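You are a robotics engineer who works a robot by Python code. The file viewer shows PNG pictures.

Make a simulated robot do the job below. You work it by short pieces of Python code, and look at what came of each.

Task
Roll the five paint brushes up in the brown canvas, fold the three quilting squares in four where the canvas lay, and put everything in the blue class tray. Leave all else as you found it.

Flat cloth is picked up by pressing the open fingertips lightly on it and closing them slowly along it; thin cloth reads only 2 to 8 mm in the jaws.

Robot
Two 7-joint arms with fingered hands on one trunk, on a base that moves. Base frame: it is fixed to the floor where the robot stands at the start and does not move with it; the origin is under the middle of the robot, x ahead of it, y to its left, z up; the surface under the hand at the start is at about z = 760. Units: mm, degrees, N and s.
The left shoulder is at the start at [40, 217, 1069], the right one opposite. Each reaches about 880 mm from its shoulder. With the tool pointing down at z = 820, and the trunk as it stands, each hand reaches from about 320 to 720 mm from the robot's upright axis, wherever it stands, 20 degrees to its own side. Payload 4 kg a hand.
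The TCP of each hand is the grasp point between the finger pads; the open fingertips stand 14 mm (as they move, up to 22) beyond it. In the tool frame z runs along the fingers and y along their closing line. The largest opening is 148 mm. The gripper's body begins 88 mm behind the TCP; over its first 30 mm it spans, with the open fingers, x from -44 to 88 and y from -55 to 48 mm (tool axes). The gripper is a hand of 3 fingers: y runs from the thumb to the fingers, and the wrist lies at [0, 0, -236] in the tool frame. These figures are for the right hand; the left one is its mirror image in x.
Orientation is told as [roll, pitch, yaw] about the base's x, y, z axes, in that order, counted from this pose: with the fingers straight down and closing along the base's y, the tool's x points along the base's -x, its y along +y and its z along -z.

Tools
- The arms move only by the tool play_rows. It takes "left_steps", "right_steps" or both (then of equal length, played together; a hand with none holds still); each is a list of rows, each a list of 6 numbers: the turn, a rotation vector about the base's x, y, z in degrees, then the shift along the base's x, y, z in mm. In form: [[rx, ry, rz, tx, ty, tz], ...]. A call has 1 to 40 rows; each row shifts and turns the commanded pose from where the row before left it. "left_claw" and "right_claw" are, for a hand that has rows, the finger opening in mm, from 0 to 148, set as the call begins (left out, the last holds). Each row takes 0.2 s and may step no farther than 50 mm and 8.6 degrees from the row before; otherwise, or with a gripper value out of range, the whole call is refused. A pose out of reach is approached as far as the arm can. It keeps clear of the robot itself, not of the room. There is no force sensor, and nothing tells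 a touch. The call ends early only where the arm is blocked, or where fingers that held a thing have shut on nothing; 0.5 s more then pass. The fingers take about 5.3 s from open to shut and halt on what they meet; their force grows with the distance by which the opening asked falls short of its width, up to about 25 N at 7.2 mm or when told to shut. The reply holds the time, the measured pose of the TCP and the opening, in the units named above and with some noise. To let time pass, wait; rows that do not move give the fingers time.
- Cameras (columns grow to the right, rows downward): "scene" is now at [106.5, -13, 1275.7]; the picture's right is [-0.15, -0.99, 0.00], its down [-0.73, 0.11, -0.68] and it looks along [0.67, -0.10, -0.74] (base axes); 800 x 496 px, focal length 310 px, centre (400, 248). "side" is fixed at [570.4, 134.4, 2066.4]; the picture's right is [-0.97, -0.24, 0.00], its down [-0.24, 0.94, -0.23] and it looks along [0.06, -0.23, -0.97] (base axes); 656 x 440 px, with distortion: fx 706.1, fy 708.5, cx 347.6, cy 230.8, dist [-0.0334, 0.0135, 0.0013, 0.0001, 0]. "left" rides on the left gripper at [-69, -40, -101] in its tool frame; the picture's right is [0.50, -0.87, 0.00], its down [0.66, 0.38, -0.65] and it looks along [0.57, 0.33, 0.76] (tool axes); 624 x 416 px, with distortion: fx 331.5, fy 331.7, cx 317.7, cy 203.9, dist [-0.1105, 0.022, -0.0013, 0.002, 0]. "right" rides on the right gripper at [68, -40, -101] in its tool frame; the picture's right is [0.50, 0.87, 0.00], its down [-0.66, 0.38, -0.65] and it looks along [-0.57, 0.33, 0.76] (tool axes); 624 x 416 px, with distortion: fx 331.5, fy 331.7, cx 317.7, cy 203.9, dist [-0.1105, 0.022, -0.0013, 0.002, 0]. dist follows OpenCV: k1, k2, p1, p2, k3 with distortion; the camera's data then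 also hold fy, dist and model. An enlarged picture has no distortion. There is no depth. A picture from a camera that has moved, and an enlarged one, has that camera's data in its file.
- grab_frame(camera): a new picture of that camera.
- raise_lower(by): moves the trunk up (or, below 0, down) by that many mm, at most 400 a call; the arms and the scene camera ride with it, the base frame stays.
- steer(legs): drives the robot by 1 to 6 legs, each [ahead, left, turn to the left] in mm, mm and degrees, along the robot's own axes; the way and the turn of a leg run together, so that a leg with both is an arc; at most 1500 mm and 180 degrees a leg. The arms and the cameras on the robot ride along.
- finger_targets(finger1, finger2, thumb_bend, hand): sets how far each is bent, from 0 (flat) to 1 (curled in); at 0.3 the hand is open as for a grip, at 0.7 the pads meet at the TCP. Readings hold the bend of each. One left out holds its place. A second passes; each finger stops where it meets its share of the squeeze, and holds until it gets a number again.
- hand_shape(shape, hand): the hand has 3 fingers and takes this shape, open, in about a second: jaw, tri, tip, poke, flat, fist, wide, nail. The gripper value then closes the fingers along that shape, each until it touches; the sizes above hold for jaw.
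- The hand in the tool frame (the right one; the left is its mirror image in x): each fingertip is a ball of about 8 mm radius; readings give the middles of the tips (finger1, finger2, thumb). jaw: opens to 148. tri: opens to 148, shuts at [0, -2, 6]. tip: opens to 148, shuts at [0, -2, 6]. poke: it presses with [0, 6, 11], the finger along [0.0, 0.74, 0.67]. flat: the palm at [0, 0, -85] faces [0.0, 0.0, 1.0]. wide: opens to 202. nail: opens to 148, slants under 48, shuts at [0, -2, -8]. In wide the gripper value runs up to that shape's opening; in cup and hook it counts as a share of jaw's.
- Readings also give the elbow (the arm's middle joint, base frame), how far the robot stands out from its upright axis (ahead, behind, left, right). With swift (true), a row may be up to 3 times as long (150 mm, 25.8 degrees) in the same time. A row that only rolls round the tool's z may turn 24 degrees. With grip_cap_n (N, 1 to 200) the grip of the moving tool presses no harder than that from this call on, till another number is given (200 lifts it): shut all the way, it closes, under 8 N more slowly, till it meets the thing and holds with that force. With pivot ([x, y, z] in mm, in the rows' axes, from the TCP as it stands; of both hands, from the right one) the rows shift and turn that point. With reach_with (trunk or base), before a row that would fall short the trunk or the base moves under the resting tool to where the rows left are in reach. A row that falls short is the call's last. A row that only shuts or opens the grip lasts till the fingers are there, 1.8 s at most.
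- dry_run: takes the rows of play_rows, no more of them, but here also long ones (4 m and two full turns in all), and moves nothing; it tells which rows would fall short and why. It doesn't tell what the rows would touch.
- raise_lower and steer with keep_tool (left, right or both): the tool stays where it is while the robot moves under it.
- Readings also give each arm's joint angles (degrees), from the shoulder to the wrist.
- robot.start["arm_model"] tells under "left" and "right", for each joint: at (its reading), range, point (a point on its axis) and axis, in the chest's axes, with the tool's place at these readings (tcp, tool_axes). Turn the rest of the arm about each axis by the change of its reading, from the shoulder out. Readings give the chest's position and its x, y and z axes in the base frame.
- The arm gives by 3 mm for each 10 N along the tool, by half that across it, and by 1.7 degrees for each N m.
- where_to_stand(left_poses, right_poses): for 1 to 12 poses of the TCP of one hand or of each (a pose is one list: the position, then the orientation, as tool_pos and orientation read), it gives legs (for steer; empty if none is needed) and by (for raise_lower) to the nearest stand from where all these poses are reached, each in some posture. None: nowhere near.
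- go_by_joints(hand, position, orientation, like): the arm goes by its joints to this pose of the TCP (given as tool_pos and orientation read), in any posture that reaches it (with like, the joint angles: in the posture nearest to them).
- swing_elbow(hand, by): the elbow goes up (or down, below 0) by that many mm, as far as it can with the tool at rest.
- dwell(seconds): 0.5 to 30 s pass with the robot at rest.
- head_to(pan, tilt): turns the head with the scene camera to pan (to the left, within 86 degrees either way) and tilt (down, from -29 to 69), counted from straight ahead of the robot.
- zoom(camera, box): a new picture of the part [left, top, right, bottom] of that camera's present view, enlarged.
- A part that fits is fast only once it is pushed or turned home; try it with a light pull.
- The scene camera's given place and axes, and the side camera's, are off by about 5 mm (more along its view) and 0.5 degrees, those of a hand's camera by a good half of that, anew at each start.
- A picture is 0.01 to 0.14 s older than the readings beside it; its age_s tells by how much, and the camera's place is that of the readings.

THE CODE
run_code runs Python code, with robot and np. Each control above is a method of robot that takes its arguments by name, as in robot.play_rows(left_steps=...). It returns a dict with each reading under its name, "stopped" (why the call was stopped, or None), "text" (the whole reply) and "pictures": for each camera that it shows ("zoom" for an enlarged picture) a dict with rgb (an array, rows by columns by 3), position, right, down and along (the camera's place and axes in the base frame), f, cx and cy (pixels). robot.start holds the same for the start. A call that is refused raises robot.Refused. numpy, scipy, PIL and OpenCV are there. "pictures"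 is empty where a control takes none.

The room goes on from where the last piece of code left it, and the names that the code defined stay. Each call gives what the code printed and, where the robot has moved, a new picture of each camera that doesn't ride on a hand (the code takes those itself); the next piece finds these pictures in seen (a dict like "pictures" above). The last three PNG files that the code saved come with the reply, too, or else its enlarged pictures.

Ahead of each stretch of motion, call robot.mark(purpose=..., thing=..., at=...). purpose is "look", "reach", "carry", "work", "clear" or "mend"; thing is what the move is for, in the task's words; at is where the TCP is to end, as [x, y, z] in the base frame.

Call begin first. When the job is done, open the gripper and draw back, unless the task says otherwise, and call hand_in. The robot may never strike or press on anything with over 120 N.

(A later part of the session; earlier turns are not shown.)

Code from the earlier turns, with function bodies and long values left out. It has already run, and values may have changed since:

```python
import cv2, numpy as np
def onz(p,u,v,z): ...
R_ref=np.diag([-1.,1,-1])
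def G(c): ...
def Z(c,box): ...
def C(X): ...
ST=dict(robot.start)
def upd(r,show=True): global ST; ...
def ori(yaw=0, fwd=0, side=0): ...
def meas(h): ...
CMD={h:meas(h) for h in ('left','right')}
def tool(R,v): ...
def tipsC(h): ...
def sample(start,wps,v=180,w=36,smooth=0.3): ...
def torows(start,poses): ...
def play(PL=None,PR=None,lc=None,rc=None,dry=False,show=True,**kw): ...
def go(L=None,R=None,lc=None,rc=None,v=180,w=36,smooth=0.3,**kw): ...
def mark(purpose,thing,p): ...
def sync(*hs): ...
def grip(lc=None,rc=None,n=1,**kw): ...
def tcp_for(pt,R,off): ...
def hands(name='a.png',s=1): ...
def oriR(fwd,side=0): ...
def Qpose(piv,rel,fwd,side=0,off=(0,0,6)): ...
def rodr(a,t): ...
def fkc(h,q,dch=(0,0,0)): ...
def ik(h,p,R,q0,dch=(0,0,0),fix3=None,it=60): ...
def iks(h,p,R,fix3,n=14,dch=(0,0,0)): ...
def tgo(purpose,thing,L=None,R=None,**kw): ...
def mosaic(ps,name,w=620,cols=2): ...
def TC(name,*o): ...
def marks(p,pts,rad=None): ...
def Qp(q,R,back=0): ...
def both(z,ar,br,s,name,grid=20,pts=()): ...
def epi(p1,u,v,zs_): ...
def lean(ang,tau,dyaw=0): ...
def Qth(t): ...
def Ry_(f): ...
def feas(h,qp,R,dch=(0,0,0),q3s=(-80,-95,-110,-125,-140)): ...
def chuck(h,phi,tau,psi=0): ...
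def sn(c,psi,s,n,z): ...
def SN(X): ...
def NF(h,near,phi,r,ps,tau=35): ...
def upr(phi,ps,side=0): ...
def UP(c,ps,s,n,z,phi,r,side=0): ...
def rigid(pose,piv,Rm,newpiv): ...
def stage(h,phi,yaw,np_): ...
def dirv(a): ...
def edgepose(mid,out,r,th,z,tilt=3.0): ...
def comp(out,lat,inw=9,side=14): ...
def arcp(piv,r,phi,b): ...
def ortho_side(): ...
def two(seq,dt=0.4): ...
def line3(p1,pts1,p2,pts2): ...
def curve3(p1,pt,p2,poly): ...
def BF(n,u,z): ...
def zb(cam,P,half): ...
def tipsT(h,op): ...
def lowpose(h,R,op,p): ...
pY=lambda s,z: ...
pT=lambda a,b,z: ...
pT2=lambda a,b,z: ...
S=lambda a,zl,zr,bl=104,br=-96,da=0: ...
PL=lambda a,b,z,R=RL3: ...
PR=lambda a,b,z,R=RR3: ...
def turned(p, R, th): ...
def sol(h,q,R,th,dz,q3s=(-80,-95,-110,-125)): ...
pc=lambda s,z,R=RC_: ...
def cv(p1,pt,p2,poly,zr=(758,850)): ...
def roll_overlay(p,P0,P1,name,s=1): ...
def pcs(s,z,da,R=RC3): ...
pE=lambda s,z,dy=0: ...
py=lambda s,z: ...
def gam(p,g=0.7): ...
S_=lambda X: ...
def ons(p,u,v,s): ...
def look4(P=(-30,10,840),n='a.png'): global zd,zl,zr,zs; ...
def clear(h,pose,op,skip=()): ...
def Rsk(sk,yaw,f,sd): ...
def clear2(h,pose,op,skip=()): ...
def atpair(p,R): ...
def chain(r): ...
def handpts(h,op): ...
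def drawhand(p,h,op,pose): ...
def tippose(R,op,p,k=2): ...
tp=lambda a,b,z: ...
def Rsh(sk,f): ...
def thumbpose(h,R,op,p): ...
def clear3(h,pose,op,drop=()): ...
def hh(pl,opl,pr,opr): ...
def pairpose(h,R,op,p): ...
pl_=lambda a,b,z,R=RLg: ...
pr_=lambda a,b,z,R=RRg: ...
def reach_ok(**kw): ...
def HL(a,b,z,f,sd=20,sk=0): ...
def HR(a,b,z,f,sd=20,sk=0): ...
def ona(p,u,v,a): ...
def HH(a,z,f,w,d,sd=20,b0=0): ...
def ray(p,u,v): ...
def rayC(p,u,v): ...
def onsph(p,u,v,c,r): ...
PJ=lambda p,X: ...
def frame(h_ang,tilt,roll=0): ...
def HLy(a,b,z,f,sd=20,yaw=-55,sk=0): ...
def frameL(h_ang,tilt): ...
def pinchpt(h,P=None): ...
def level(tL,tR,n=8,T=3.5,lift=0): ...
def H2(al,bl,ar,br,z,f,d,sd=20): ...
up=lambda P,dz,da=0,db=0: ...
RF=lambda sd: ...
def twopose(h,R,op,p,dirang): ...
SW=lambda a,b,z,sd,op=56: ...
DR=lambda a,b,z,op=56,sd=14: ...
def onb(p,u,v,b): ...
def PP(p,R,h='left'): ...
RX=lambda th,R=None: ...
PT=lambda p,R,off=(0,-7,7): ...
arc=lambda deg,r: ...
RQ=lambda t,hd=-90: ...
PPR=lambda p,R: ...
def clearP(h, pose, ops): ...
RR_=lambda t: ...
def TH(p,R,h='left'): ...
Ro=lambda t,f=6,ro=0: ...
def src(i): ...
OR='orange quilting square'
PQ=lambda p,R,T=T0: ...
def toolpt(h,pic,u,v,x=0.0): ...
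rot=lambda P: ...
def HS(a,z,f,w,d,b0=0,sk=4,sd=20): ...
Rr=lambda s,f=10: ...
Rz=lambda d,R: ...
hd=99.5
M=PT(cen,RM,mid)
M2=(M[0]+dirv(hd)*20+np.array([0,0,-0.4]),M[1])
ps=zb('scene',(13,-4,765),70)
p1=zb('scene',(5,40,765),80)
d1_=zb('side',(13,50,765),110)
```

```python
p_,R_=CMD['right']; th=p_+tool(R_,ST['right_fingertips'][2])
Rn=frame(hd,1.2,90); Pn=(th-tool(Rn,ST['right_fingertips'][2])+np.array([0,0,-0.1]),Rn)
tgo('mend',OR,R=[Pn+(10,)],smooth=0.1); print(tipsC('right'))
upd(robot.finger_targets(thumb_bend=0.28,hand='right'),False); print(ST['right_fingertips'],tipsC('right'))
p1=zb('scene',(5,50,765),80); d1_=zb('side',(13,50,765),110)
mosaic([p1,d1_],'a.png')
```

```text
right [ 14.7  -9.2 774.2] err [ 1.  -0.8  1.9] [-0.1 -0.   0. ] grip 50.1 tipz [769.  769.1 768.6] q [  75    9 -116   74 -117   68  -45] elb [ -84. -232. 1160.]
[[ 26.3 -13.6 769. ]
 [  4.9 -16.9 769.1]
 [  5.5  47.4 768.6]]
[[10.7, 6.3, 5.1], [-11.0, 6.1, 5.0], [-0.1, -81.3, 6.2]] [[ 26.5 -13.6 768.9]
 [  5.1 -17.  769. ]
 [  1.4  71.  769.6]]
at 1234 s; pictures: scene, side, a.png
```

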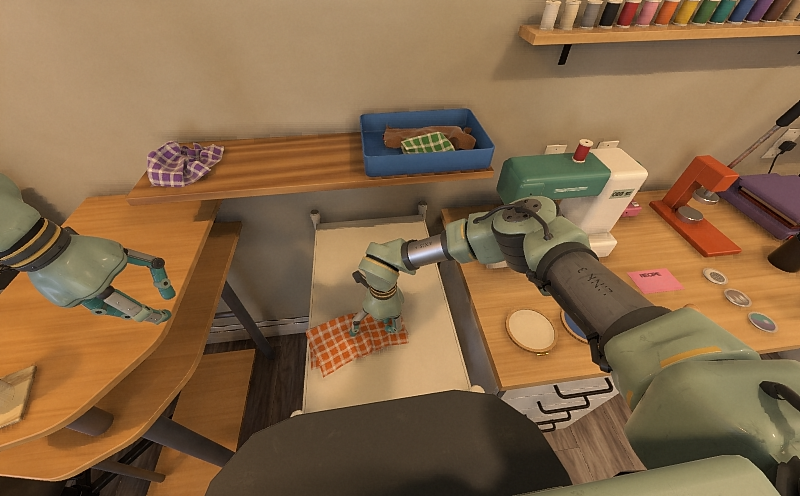

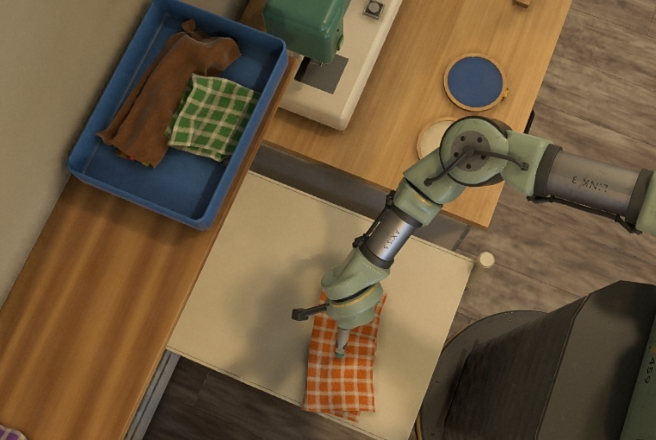

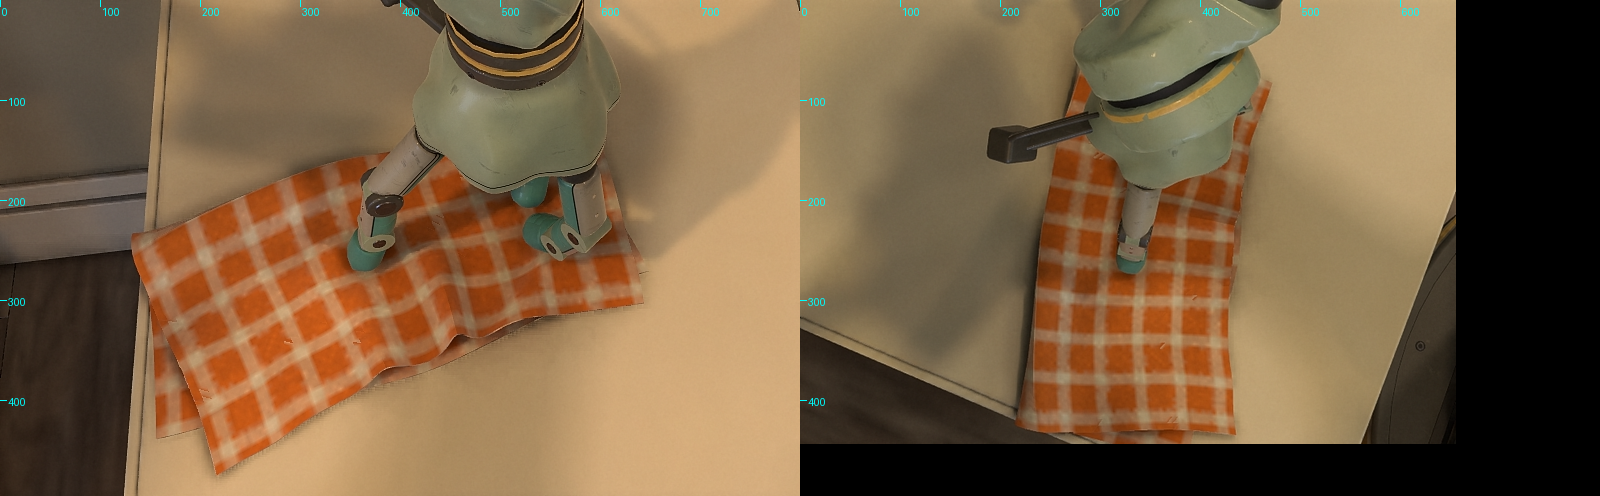

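```python
pr=G('right'); zs=zb('scene',(15,-70,763),50); zd=zb('side',(15,-70,763),70)
mosaic([zs,zd,pr],'a.png')
print(C(onz(p1,643,302,763)),C(onz(p1,648,271,762)))
```

```text
[-35.7 -65.6 763. ] [-19.2 -70.5 762. ]
at 1234 s; pictures: a.png
```

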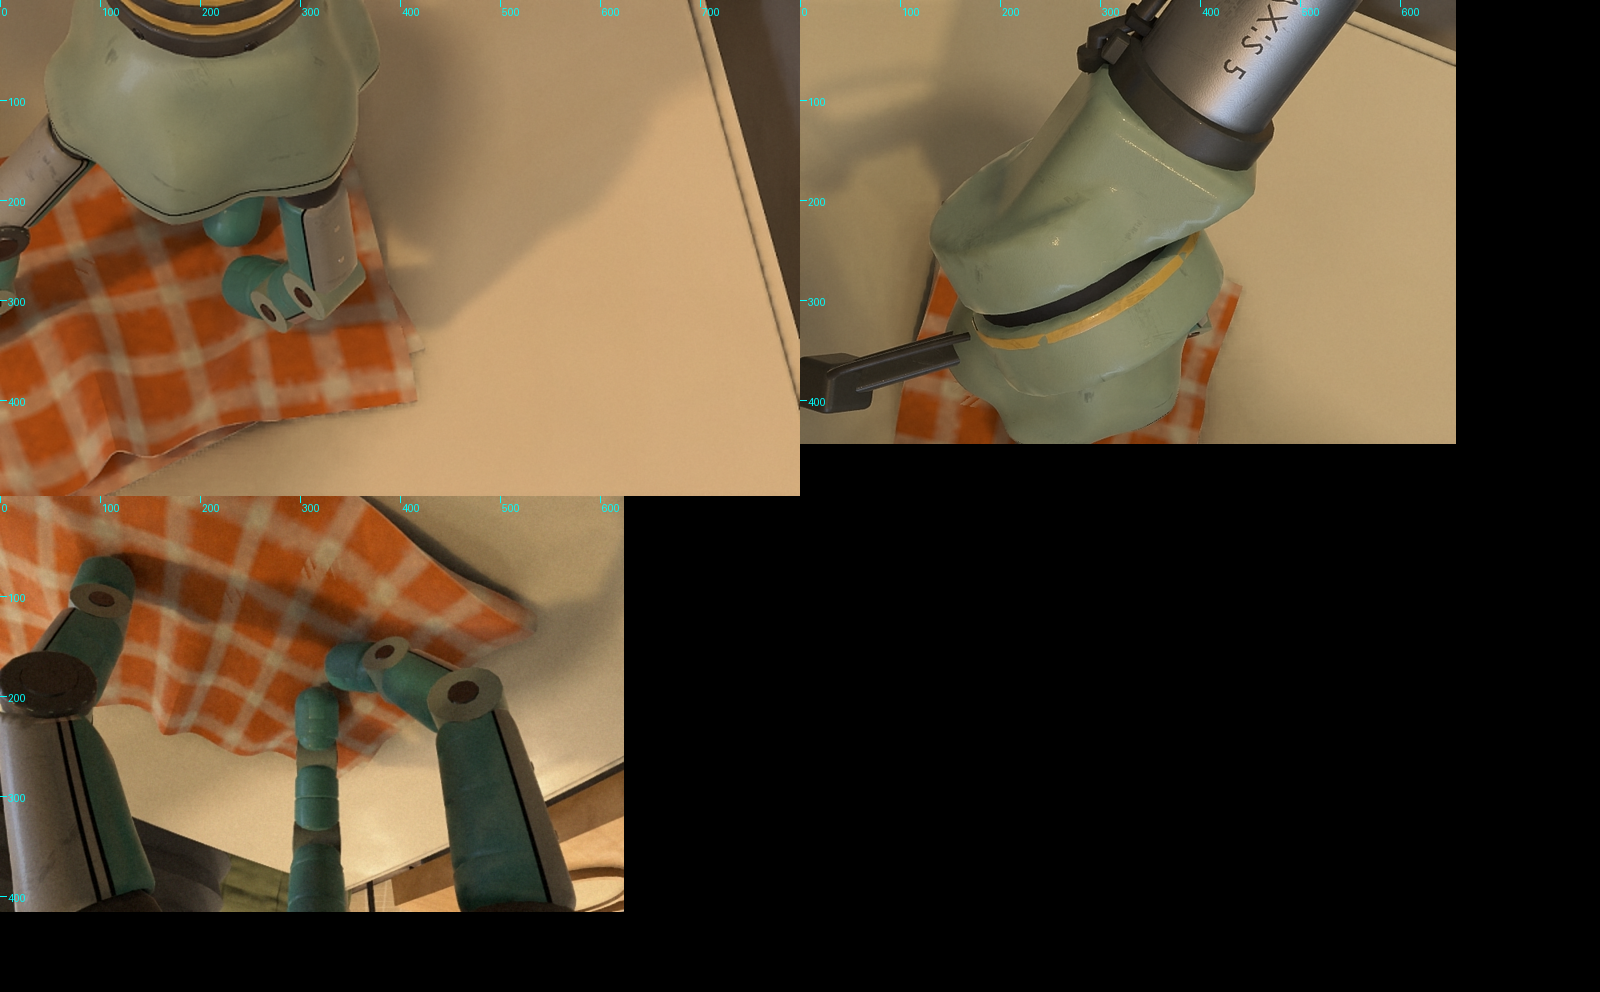

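```python
print(C(onz(zs,365,185,763)),C(onz(zs,394,285,763)),C(onz(pr,537,125,765)))
T1=np.array(ST['right_fingertips'])[:2].mean(0); pc=tipsC('right')[:2].mean(0); print(pc, CMD['right'][0]+tool(CMD['right'][1],T1))
path=[PQ((15.5,-16,767.9),frame(99.5,6,90),T1)+(30,),PQ((16,-60,768.1),frame(98,12,90),T1)+(70,),PQ((17,-159,768.1),frame(96,12,90),T1)+(75,),('wait',0.2),PQ((14,-166,792),frame(92,18,90),T1)+(50,),PQ((8,-212,790),frame(90,23,90),T1)+(80,)]
tgo('mend',OR,R=path,smooth=0.25,w=16)
both(764,(-100,120),(-250,70),2.8,'a.png'); hands('b.png')
```

```text
[ 39.7 -59.4 763. ] [  3.1 -64.1 763. ] [ 85.5 -54.1 765. ]
[ 15.8 -15.3 768.9] [ 14.6 -14.5 767.1]
right [   9.2 -210.2  797.2] err [ 1.1 -2.   0.1] [-0.1  0.1  0.2] grip 81.9 tipz [788.6 789.3 828. ] q [  68   47 -104   86  -96   52  -71] elb [-177. -454. 1163.]
at 1239 s; pictures: scene, side, a.png, b.png
```

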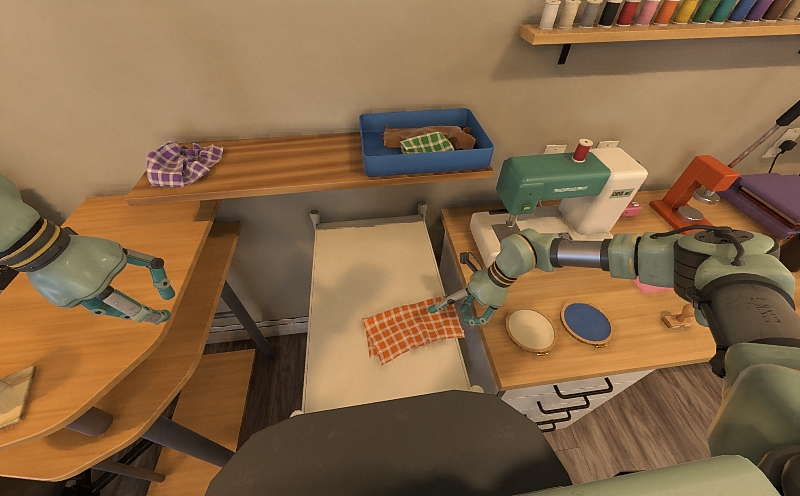

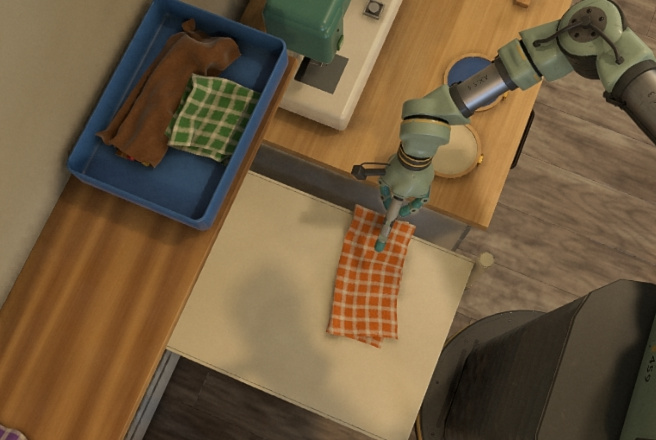

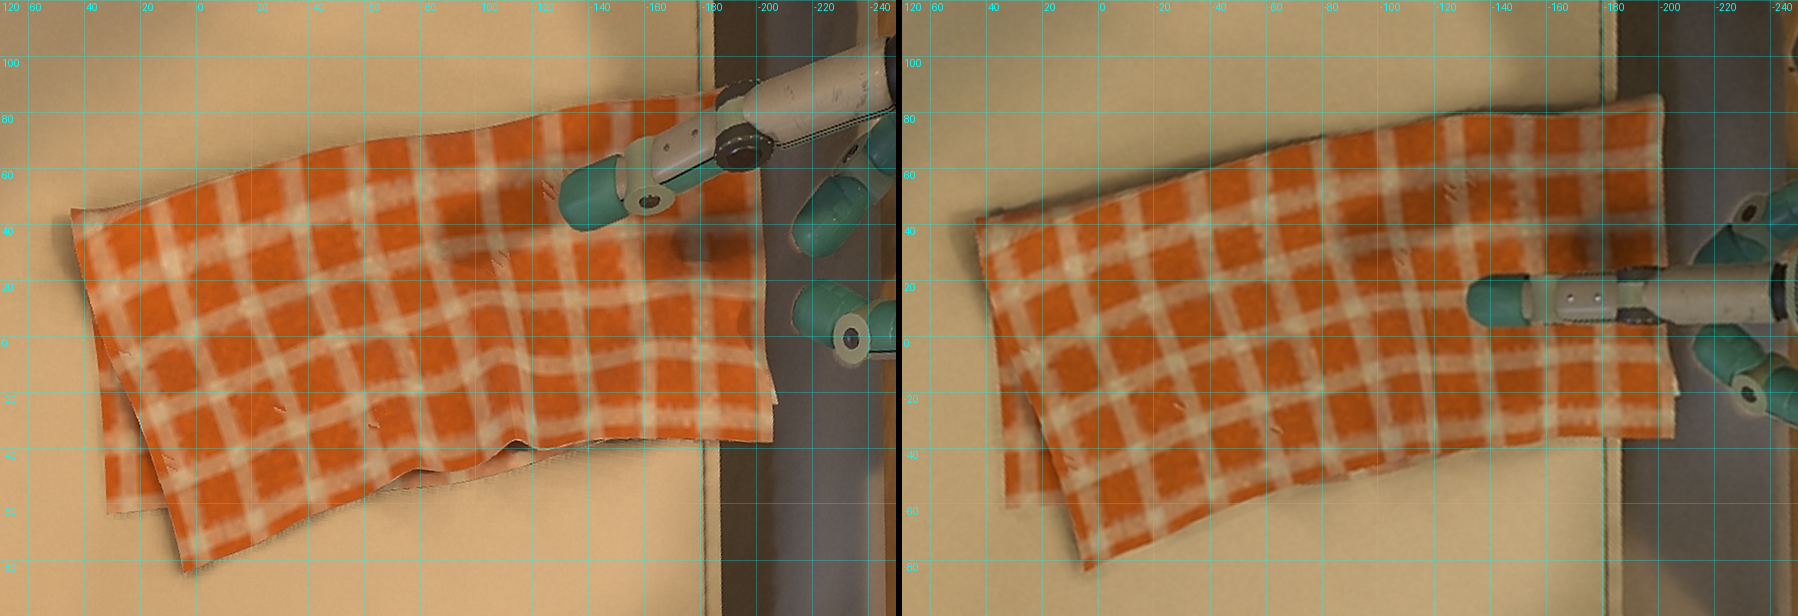

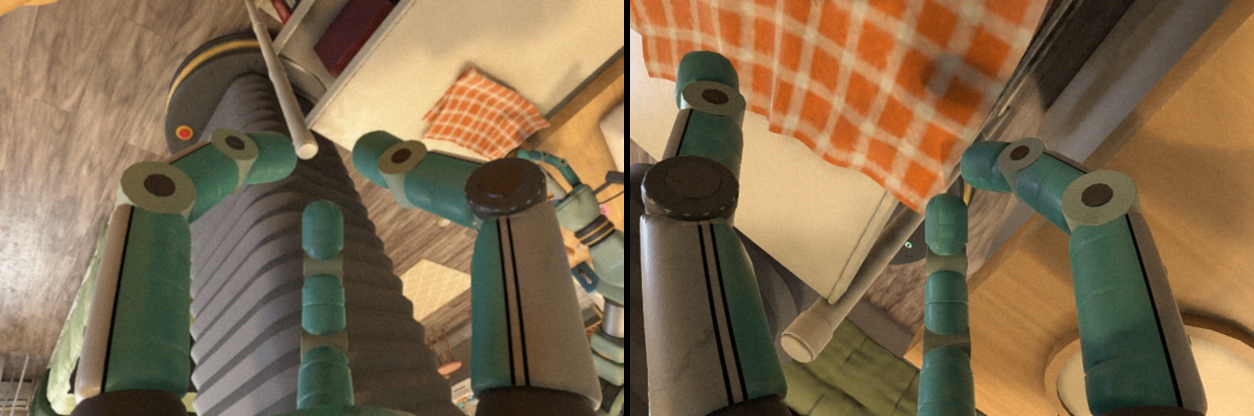

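```python
RE=frame(90,23,90); a0=9
seq=[PPR((a0,-213,768),RE)+(45,),PPR((a0,-212,756),frame(90,22,90))+(28,),PPR((a0,-205,748.5),RE)+(24,),PPR((a0,-195,748),frame(90,25,90))+(24,),PPR((a0,-194.5,764),frame(90,30,90))+(20,)]
print([clearP('right',s,('rdesk','cart')) for s in seq])
tgo('reach',OR,R=seq,smooth=0.15); print(tipsC('right'))
ps=zb('scene',(10,-180,765),40); pd=zb('side',(10,-180,765),50); mosaic([G('right'),Z('right',[220,60,460,220]),ps,pd],'a.png')
```

```text
[[15, 20], [8, 18], [7, 11], [14, 1], [20, 1]]
right [  10.2 -192.9  772.2] err [ 1.2 -1.8 -0.6] [ 0.1 -0.   0. ] grip 81.9 tipz [763. 763. 813.] q [ 61  45 -98  79 -87  49 -83] elb [-186. -446. 1131.]
[[  23.3 -196.9  763. ]
 [  -2.1 -196.8  763. ]
 [  10.4 -115.1  813. ]]
at 1242 s; pictures: scene, side, a.png
```

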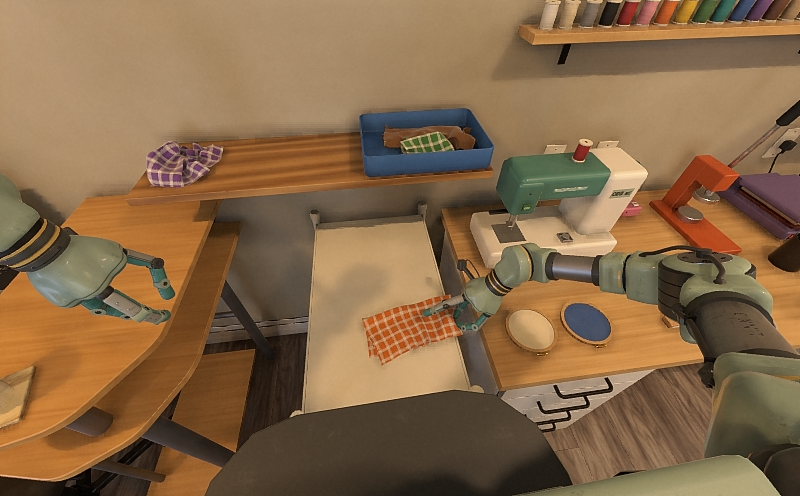

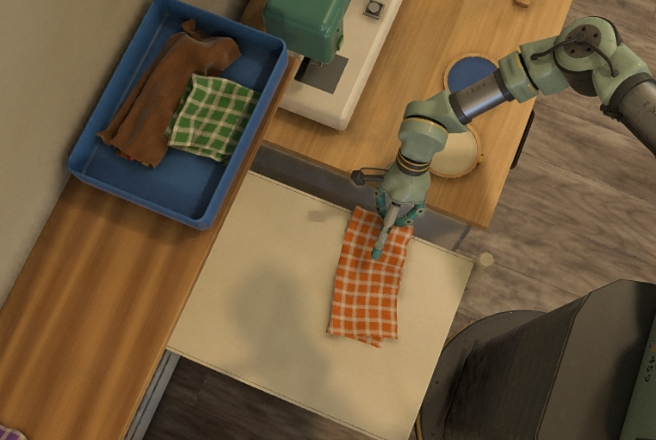

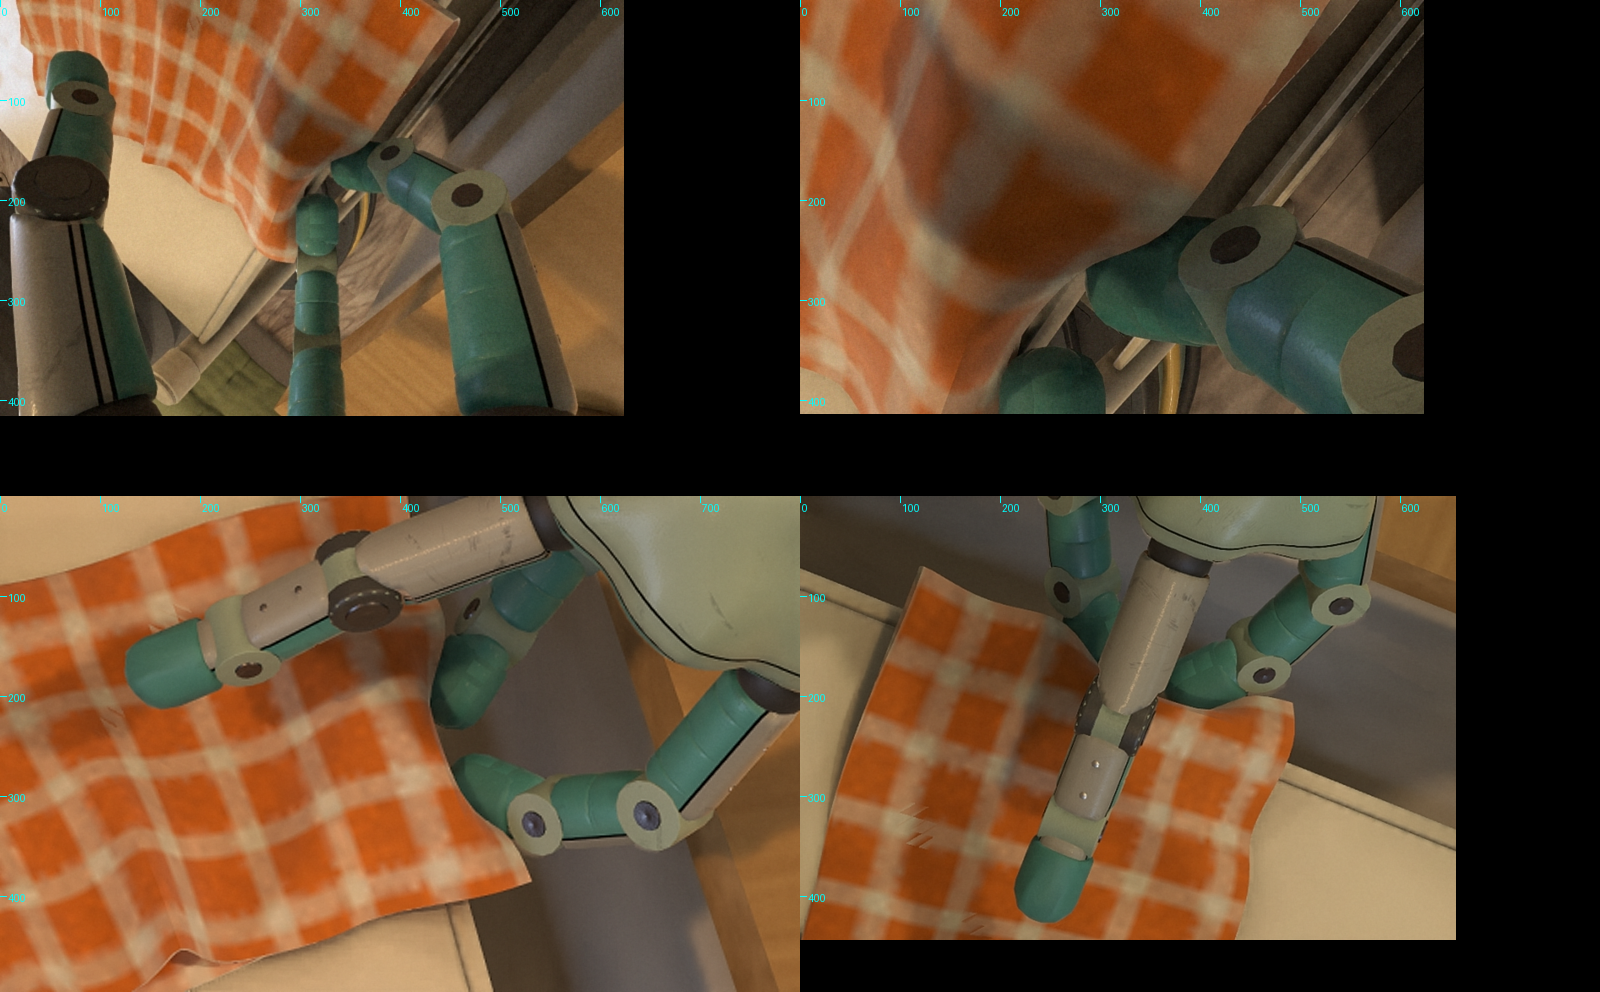

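```python
zr=Z('right',[220,60,460,220])
poly=[(405,0),(440,110),(446,150),(431,205),(443,245),(458,290),(490,335),(520,360),(531,385)]
for uv in [(420,175),(380,225),(330,250),(285,268),(245,310),(205,375)]:
    print(uv,cv(zr,uv,ps,poly,zr=(750,800)))
z3=Z('right',[280,120,370,210]); mosaic([z3,zb('scene',(10,-195,770),16)],'a.png')
```

```text
(420, 175) (np.float64(0.0), array([  47.5, -196.2,  777.2]))
(380, 225) (np.float64(0.1), array([  39.3, -196.1,  777. ]))
(330, 250) (np.float64(0.0), array([  36. , -193.9,  785.2]))
(285, 268) (np.float64(0.1), array([  34.2, -192. ,  793. ]))
(245, 310) (np.float64(0.0), array([  15.8, -187.8,  776. ]))
(205, 375) (np.float64(0.1), array([   1.7, -188.4,  775.5]))
at 1242 s; pictures: a.png
```

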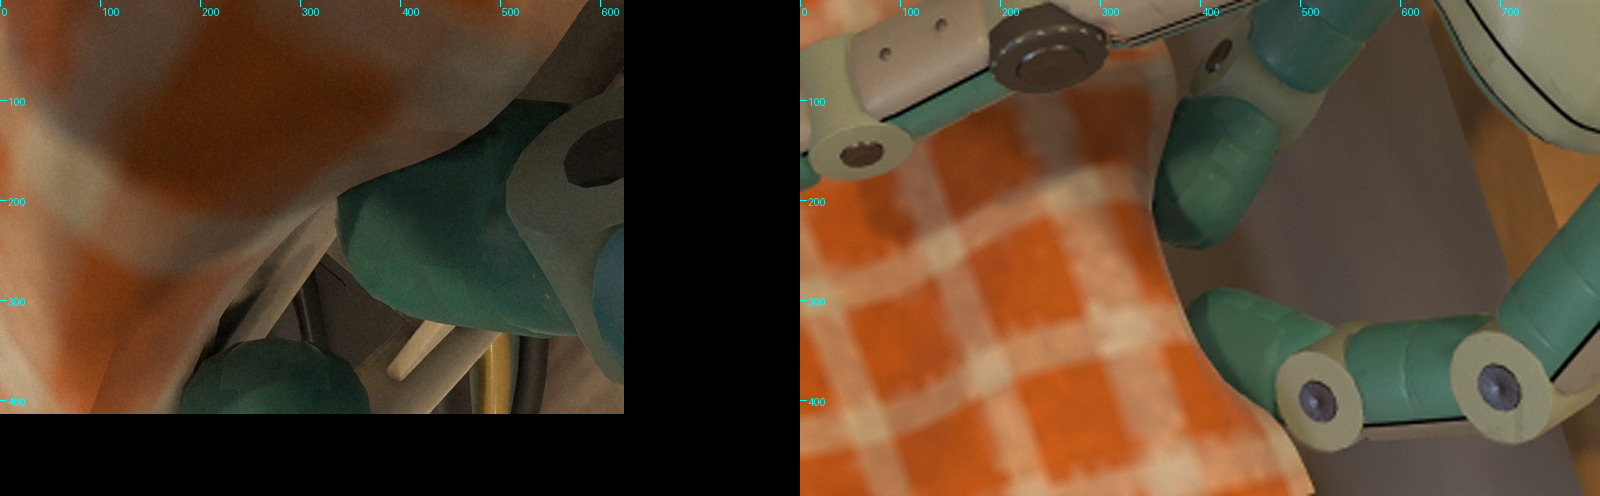

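```python
seq=[PPR((a0,-199,755),frame(90,25,90))+(22,),PPR((a0,-199,740),frame(90,22,90))+(25,)]
print([clearP('right',s,('rdesk','cart')) for s in seq],[ (s[0]+tool(s[1],ST['right_fingertips'][2])).round() for s in seq])
tgo('mend',OR,R=seq,smooth=0.15); print(tipsC('right'))
zr=Z('right',[220,60,460,220]); ps=zb('scene',(10,-190,760),22); mosaic([G('right'),zr,ps,zb('side',(10,-190,760),40)],'a.png')
```

```text
[[15, 4], [11, 4]] [array([   9., -113.,  798.]), array([   9., -111.,  778.])]
right [   9.3 -196.5  747.6] err [ 0.7 -2.7 -0.9] [ 0.  -0.1  0. ] grip 81.9 tipz [739.1 739.  777.1] q [  63   42 -104   79  -97   48  -71] elb [-171. -429. 1131.]
[[  22.5 -201.8  739.1]
 [  -2.9 -201.6  739. ]
 [   9.5 -113.7  777.1]]
at 1244 s; pictures: scene, side, a.png
```

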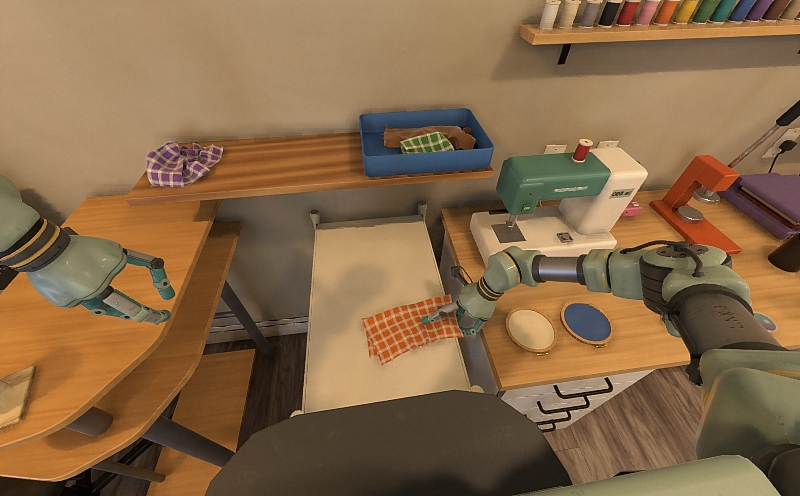

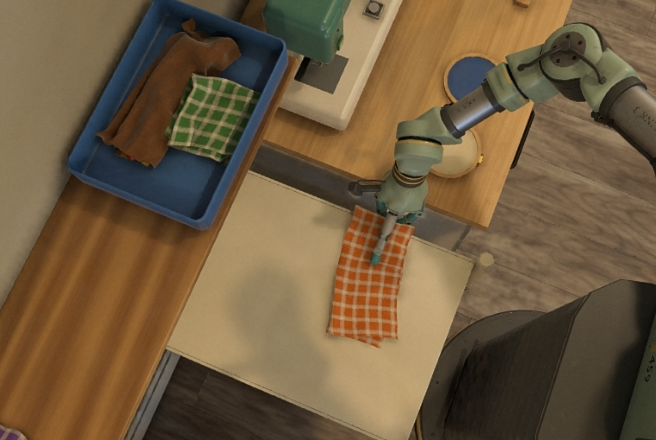

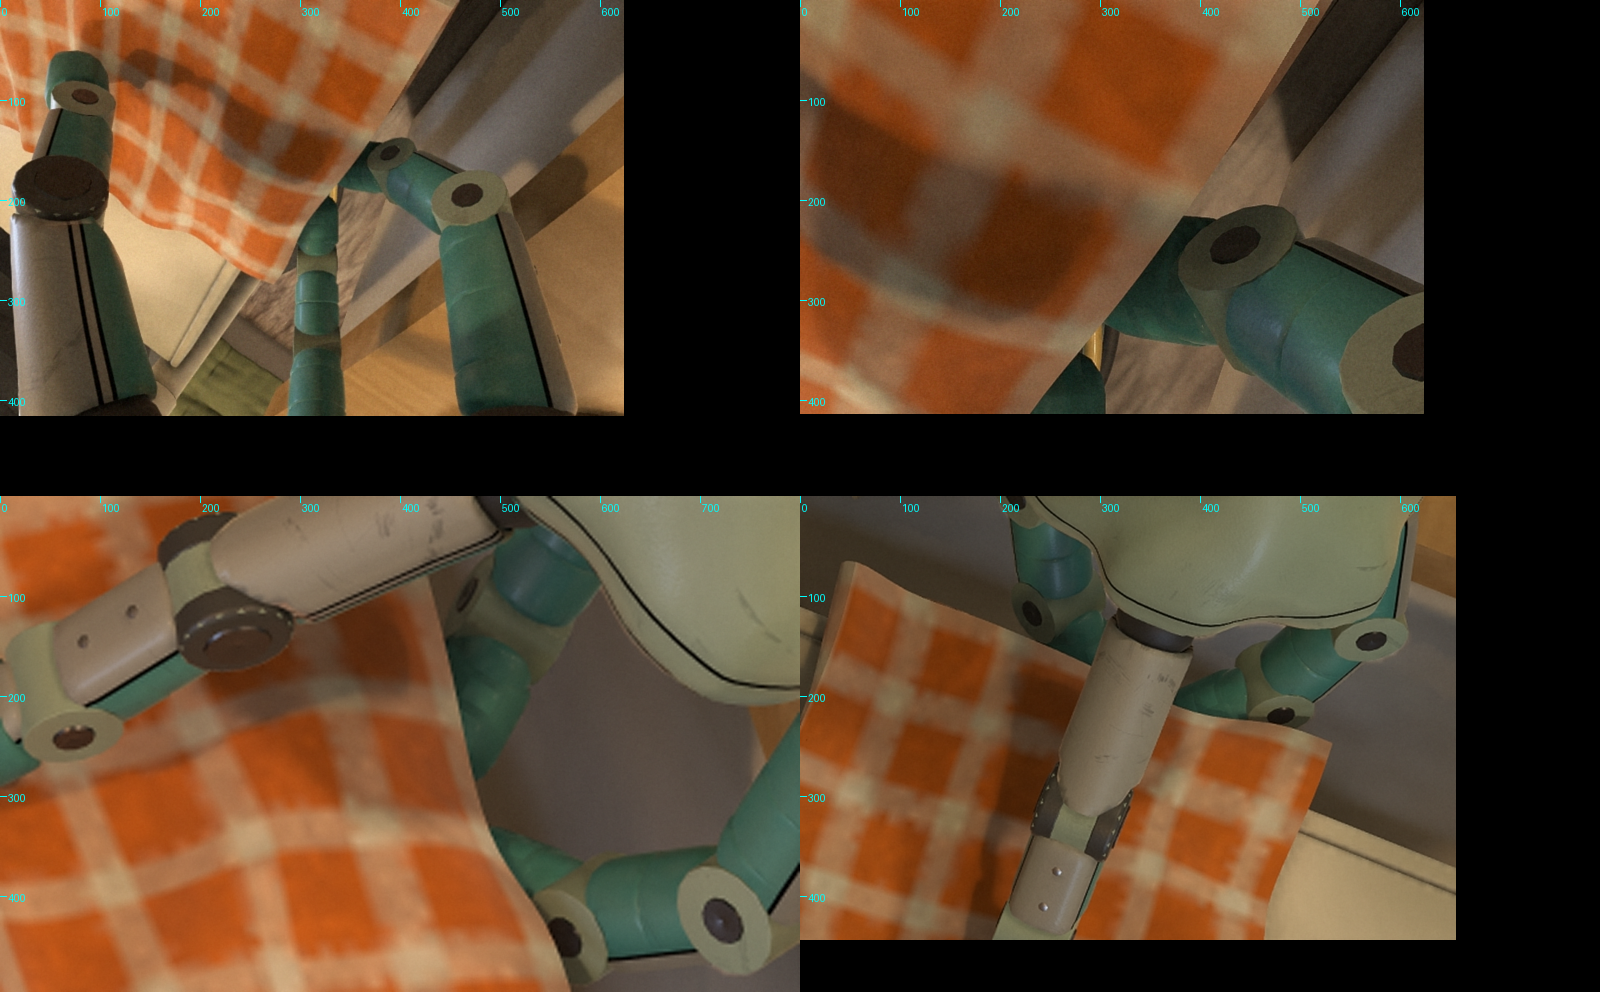

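```python
pd=zb('side',(10,-190,760),40)
sp=[(425,75),(445,150),(460,225),(480,300),(500,360),(545,430),(570,496)]
dp=[(60,68),(110,95),(200,128),(290,168),(375,210),(430,220),(480,229),(532,245)]
for uv in [(480,70),(420,165),(380,222),(340,275),(300,322),(240,405)]:
    print(uv,cv(zr,uv,ps,sp,zr=(735,790)),cv(zr,uv,pd,dp,zr=(735,790)))
mosaic([Z('right',[290,120,390,220]),Z('right',[240,200,340,300])],'a.png')
```

```text
(480, 70) (np.float64(52.0), array([  57.8, -197.5,  738.2])) (np.float64(0.0), array([  63.4, -197. ,  770.8]))
(420, 165) (np.float64(22.2), array([  47.7, -198.4,  752.8])) (np.float64(0.1), array([  52.4, -197.9,  768.5]))
(380, 222) (np.float64(7.5), array([  42.3, -198.5,  761.5])) (np.float64(0.0), array([  44.8, -198.3,  768.2]))
(340, 275) (np.float64(0.1), array([  35.9, -198.4,  766. ])) (np.float64(0.1), array([  36.3, -198.4,  766.8]))
(300, 322) (np.float64(0.0), array([  28.5, -197.9,  767.5])) (np.float64(0.1), array([  28.5, -197.9,  767.5]))
(240, 405) (np.float64(0.1), array([   9.1, -198.5,  762. ])) (np.float64(0.0), array([   7.8, -198.5,  760.2]))
at 1244 s; pictures: a.png
```

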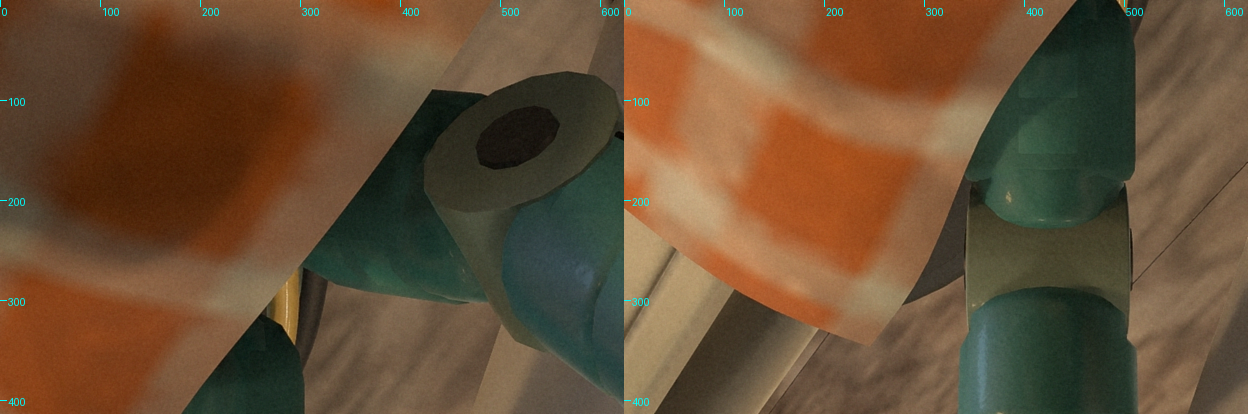

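```python
print(handpts('right',10)[:12].round(1))
def pairsurf(pose,b):
    T=np.array(ST['right_fingertips']); rp=np.hypot(*T[0,:2]); H=handpts('right',2*(rp-8))[:24]
    X=pose[0]+pose[1].apply(H[:,:3]@R_ref.T); r=H[:,3].copy(); m=np.abs(X[:,1]-b)<r
    return round((X[m,2]+np.sqrt(r[m]**2-(X[m,1]-b)**2)).max(),1) if m.any() else None
for t in (20,25,30,35):
    for z in (730,735,740):
        P_=PPR((9,-196,z),frame(90,t,90)); print(t,z,clearP('right',P_,('rdesk','cart')),[pairsurf(P_,b) for b in (-200,-204,-208)])
```

```text
[[ 11.3   6.5   6.    8.5]
 [ 16.2   9.4  -0.3   9.3]
 [ 21.2  12.3  -6.6  10.2]
 [ 26.2  15.1 -12.9  11. ]
 [ 26.2  15.1 -12.9  11. ]
 [ 29.7  17.1 -19.6  11.7]
 [ 33.1  19.1 -26.4  12.3]
 [ 36.6  21.1 -33.2  13. ]
 [ 36.6  21.1 -33.2  13. ]
 [ 35.4  20.4 -51.4  13. ]
 [ 34.1  19.7 -69.7  13. ]
 [ 32.9  19.  -88.   13. ]]
20 730 [12, -6] [np.float64(748.9), np.float64(755.9), np.float64(762.7)]
20 735 [14, -1] [np.float64(753.9), np.float64(760.9), np.float64(767.7)]
20 740 [15, 1] [np.float64(758.9), np.float64(765.9), np.float64(772.7)]
25 730 [7, 2] [np.float64(747.2), np.float64(751.7), np.float64(757.3)]
25 735 [10, 3] [np.float64(752.2), np.float64(756.7), np.float64(762.3)]
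25 740 [12, 1] [np.float64(757.2), np.float64(761.7), np.float64(767.3)]
30 730 [2, 6] [np.float64(745.6), np.float64(749.1), np.float64(753.6)]
30 735 [5, 3] [np.float64(750.6), np.float64(754.1), np.float64(758.6)]
30 740 [8, 1] [np.float64(755.6), np.float64(759.1), np.float64(763.6)]
35 730 [-2, 6] [np.float64(743.9), np.float64(746.7), np.float64(750.2)]
35 735 [0, 3] [np.float64(748.9), np.float64(751.7), np.float64(755.2)]
35 740 [3, 1] [np.float64(753.9), np.float64(756.7), np.float64(760.2)]
at 1244 s; pictures: none, as the robot has not moved
```

```python
Ft=lambda t: frame(90,t,90)
THR=lambda p,R: TH(p,R,'right')
off=lambda P: up(P,-0.7,0,-2.4)
s1=[THR((a0,-113,768.3),Ft(17))+(14,),('wait',0.2),THR((a0,-121.5,768.3),Ft(17))+(14,),('wait',0.1)]
s2=[PPR((a0,-205,744),Ft(21))+(14,),PPR((a0,-202,736),Ft(23))+(16,),PPR((a0,-194,734),Ft(27))+(16,)]
for s in s1+s2:
    if not isinstance(s[0],str):
        T=np.array(ST['right_fingertips']); o=off(s); print((o[0]+tool(o[1],T[:2].mean(0))).round(),(o[0]+tool(o[1],T[2])).round(),clearP('right',o,('rdesk','cart')),[pairsurf(o,b) for b in (-198,-206)])
```

```text
[   9. -206.  737.] [   9. -115.  768.] [6, -3] [np.float64(740.2), np.float64(752.1)]
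[   9. -215.  737.] [   9. -124.  768.] [-2, -3] [None, None]
[   9. -207.  743.] [   9. -119.  780.] [4, 9] [None, np.float64(755.4)]
[   9. -204.  735.] [   9. -117.  775.] [4, 4] [np.float64(741.4), np.float64(750.7)]
[   9. -196.  733.] [   9. -112.  779.] [7, 4] [np.float64(746.9), np.float64(755.4)]
at 1244 s; pictures: none, as the robot has not moved
```

```python
s1=[THR((a0,-112,774),Ft(14))+(14,),THR((a0,-112,768.3),Ft(10))+(12,),('wait',0.2),THR((a0,-120.5,768.3),Ft(10))+(14,),('wait',0.1)]
s2=[PPR((a0,-208,746),Ft(16))+(14,),PPR((a0,-202,736),Ft(22))+(18,),PPR((a0,-194,734),Ft(27))+(16,)]
T=np.array(ST['right_fingertips']); print(T); cl=[]
for s in sample(CMD['right'],s1+s2,w=14,smooth=0.1):
    o=off(s); c=clearP('right',o,('rdesk',)); cl+=c; print((o[0]+tool(o[1],T[:2].mean(0))).round(),(o[0]+tool(o[1],T[2])).round(1),c,[pairsurf(o,b) for b in (-198,-206)])
```

```text
[[ 13.1   8.1   5.9]
 [-12.3   8.    6. ]
 [  0.2 -87.8   3.7]]
[   9. -203.  741.] [   8.8 -113.5  776.5] [8] [np.float64(748.6), np.float64(759.3)]
[   9. -204.  744.] [   8.9 -113.7  775.3] [10] [np.float64(749.9), np.float64(761.2)]
[   9. -206.  746.] [   9.  -114.1  774. ] [11] [np.float64(750.3), np.float64(762.7)]
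[   9. -207.  748.] [   9.  -114.4  771.8] [13] [None, np.float64(763.2)]
[   9. -208.  749.] [   9.  -114.4  768.1] [14] [None, np.float64(762.6)]
[   9. -208.  749.] [   9.  -114.5  767.6] [14] [None, np.float64(762.2)]
[   9. -211.  749.] [   9.  -116.7  767.6] [12] [None, np.float64(758.8)]
[   9. -213.  749.] [   9.  -119.4  767.6] [10] [None, np.float64(753.5)]
[   9. -216.  749.] [   9.  -122.1  767.6] [8] [None, None]
[   9. -216.  748.] [   9.  -122.6  768.1] [7] [None, None]
[   9. -214.  747.] [   8.9 -120.8  770.7] [7] [None, np.float64(751.3)]
[   9. -211.  746.] [   8.8 -119.2  773.3] [7] [None, np.float64(753.1)]
[   9. -209.  743.] [   8.8 -118.2  773.8] [5] [None, np.float64(753.9)]
[   9. -207.  740.] [   8.8 -117.3  773.6] [4] [None, np.float64(752.2)]
[   9. -205.  736.] [   8.8 -116.6  773.4] [4] [np.float64(741.7), np.float64(751.4)]
[   9. -202.  735.] [   8.8 -115.1  774.9] [6] [np.float64(742.4), np.float64(752.3)]
[   9. -199.  734.] [   8.8 -113.3  777.2] [7] [np.float64(745.8), np.float64(754.5)]
[   9. -196.  733.] [   8.8 -112.   778.8] [7] [np.float64(746.9), np.float64(755.4)]
at 1244 s; pictures: none, as the robot has not moved
```

```python
tgo('mend',OR,R=s1+s2,w=14,smooth=0.1); print(tipsC('right'))
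zr=Z('right',[220,60,460,220]); ps=zb('scene',(10,-190,760),22); pd=zb('side',(10,-190,760),40); mosaic([G('right'),zr,ps,pd],'a.png')
```

```text
right [   9.8 -191.4  742.5] err [ 1.2 -1.9 -0.5] [ 0.  -0.1  0.1] grip 82.2 tipz [733.6 733.5 779.4] q [  59   42 -100   76  -90   48  -81] elb [-180. -430. 1117.]
[[  22.9 -195.9  733.6]
 [  -2.5 -195.9  733.5]
 [  10.  -110.1  779.4]]
at 1249 s; pictures: scene, side, a.png
```

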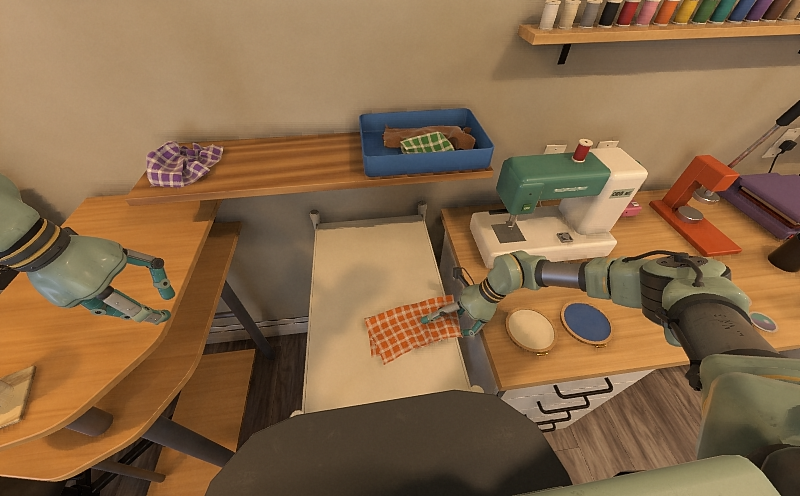

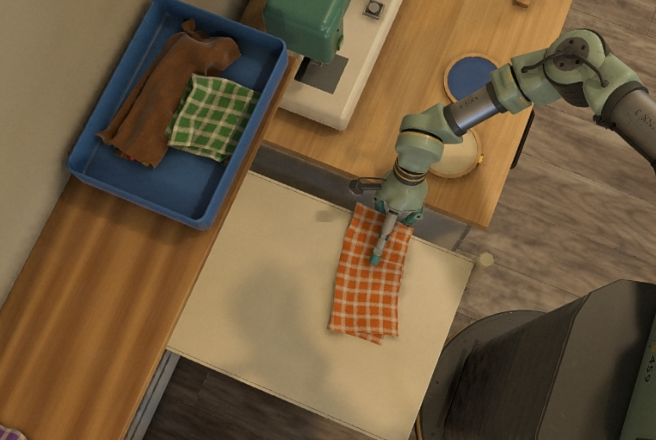

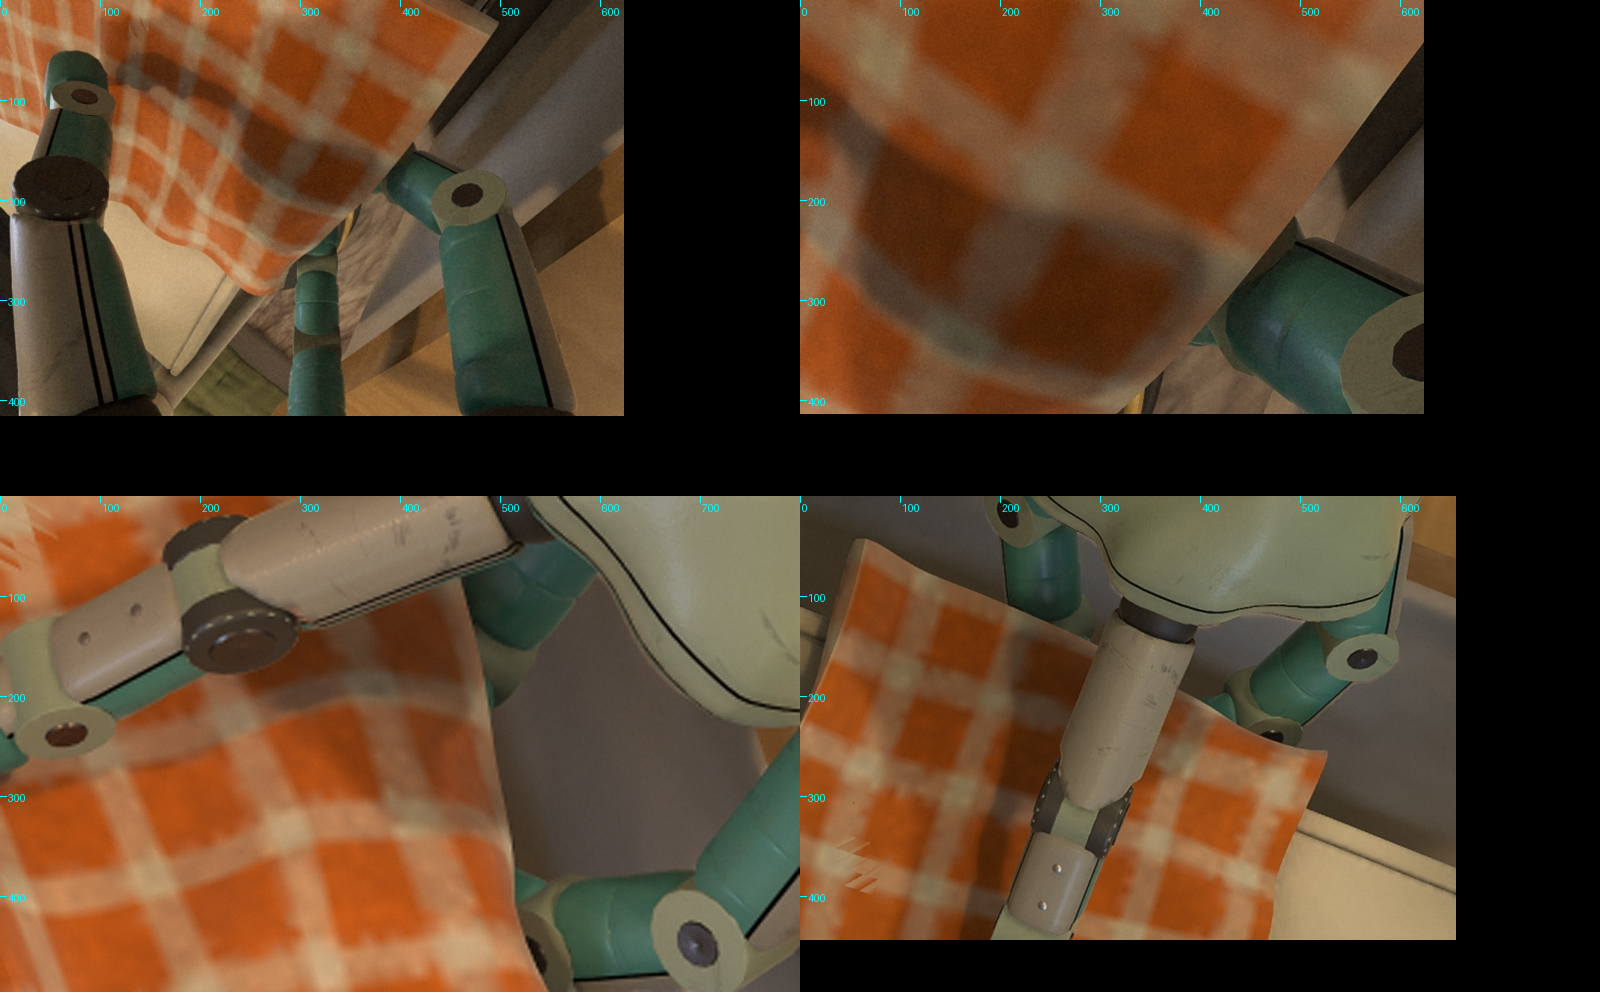

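```python
seq=[PPR((a0,-194,747),Ft(33))+(18,),PPR((a0,-194.5,760),Ft(41))+(18,),PPR((a0,-194,772),Ft(47))+(18,)]
print([clearP('right',off(s),('rdesk','cart')) for s in seq])
tgo('reach',OR,R=seq,w=14,smooth=0.2); print(tipsC('right'))
zr=Z('right',[220,60,460,260]); ps=zb('scene',(10,-190,770),22); pd=zb('side',(10,-190,770),40); mosaic([G('right'),zr,ps,pd],'a.png')
```

```text
[[8, 2], [8, 2], [13, 7]]
right [   9.9 -193.9  781.7] err [ 1.3 -1.1 -0.2] [-0.   0.1  0.3] grip 82.5 tipz [771.7 771.8 844.2] q [  50   46  -84   68  -67   59 -114] elb [-212. -449. 1096.]
[[  22.9 -195.1  771.7]
 [  -3.8 -194.2  771.8]
 [  10.  -130.2  844.2]]
at 1251 s; pictures: scene, side, a.png
```

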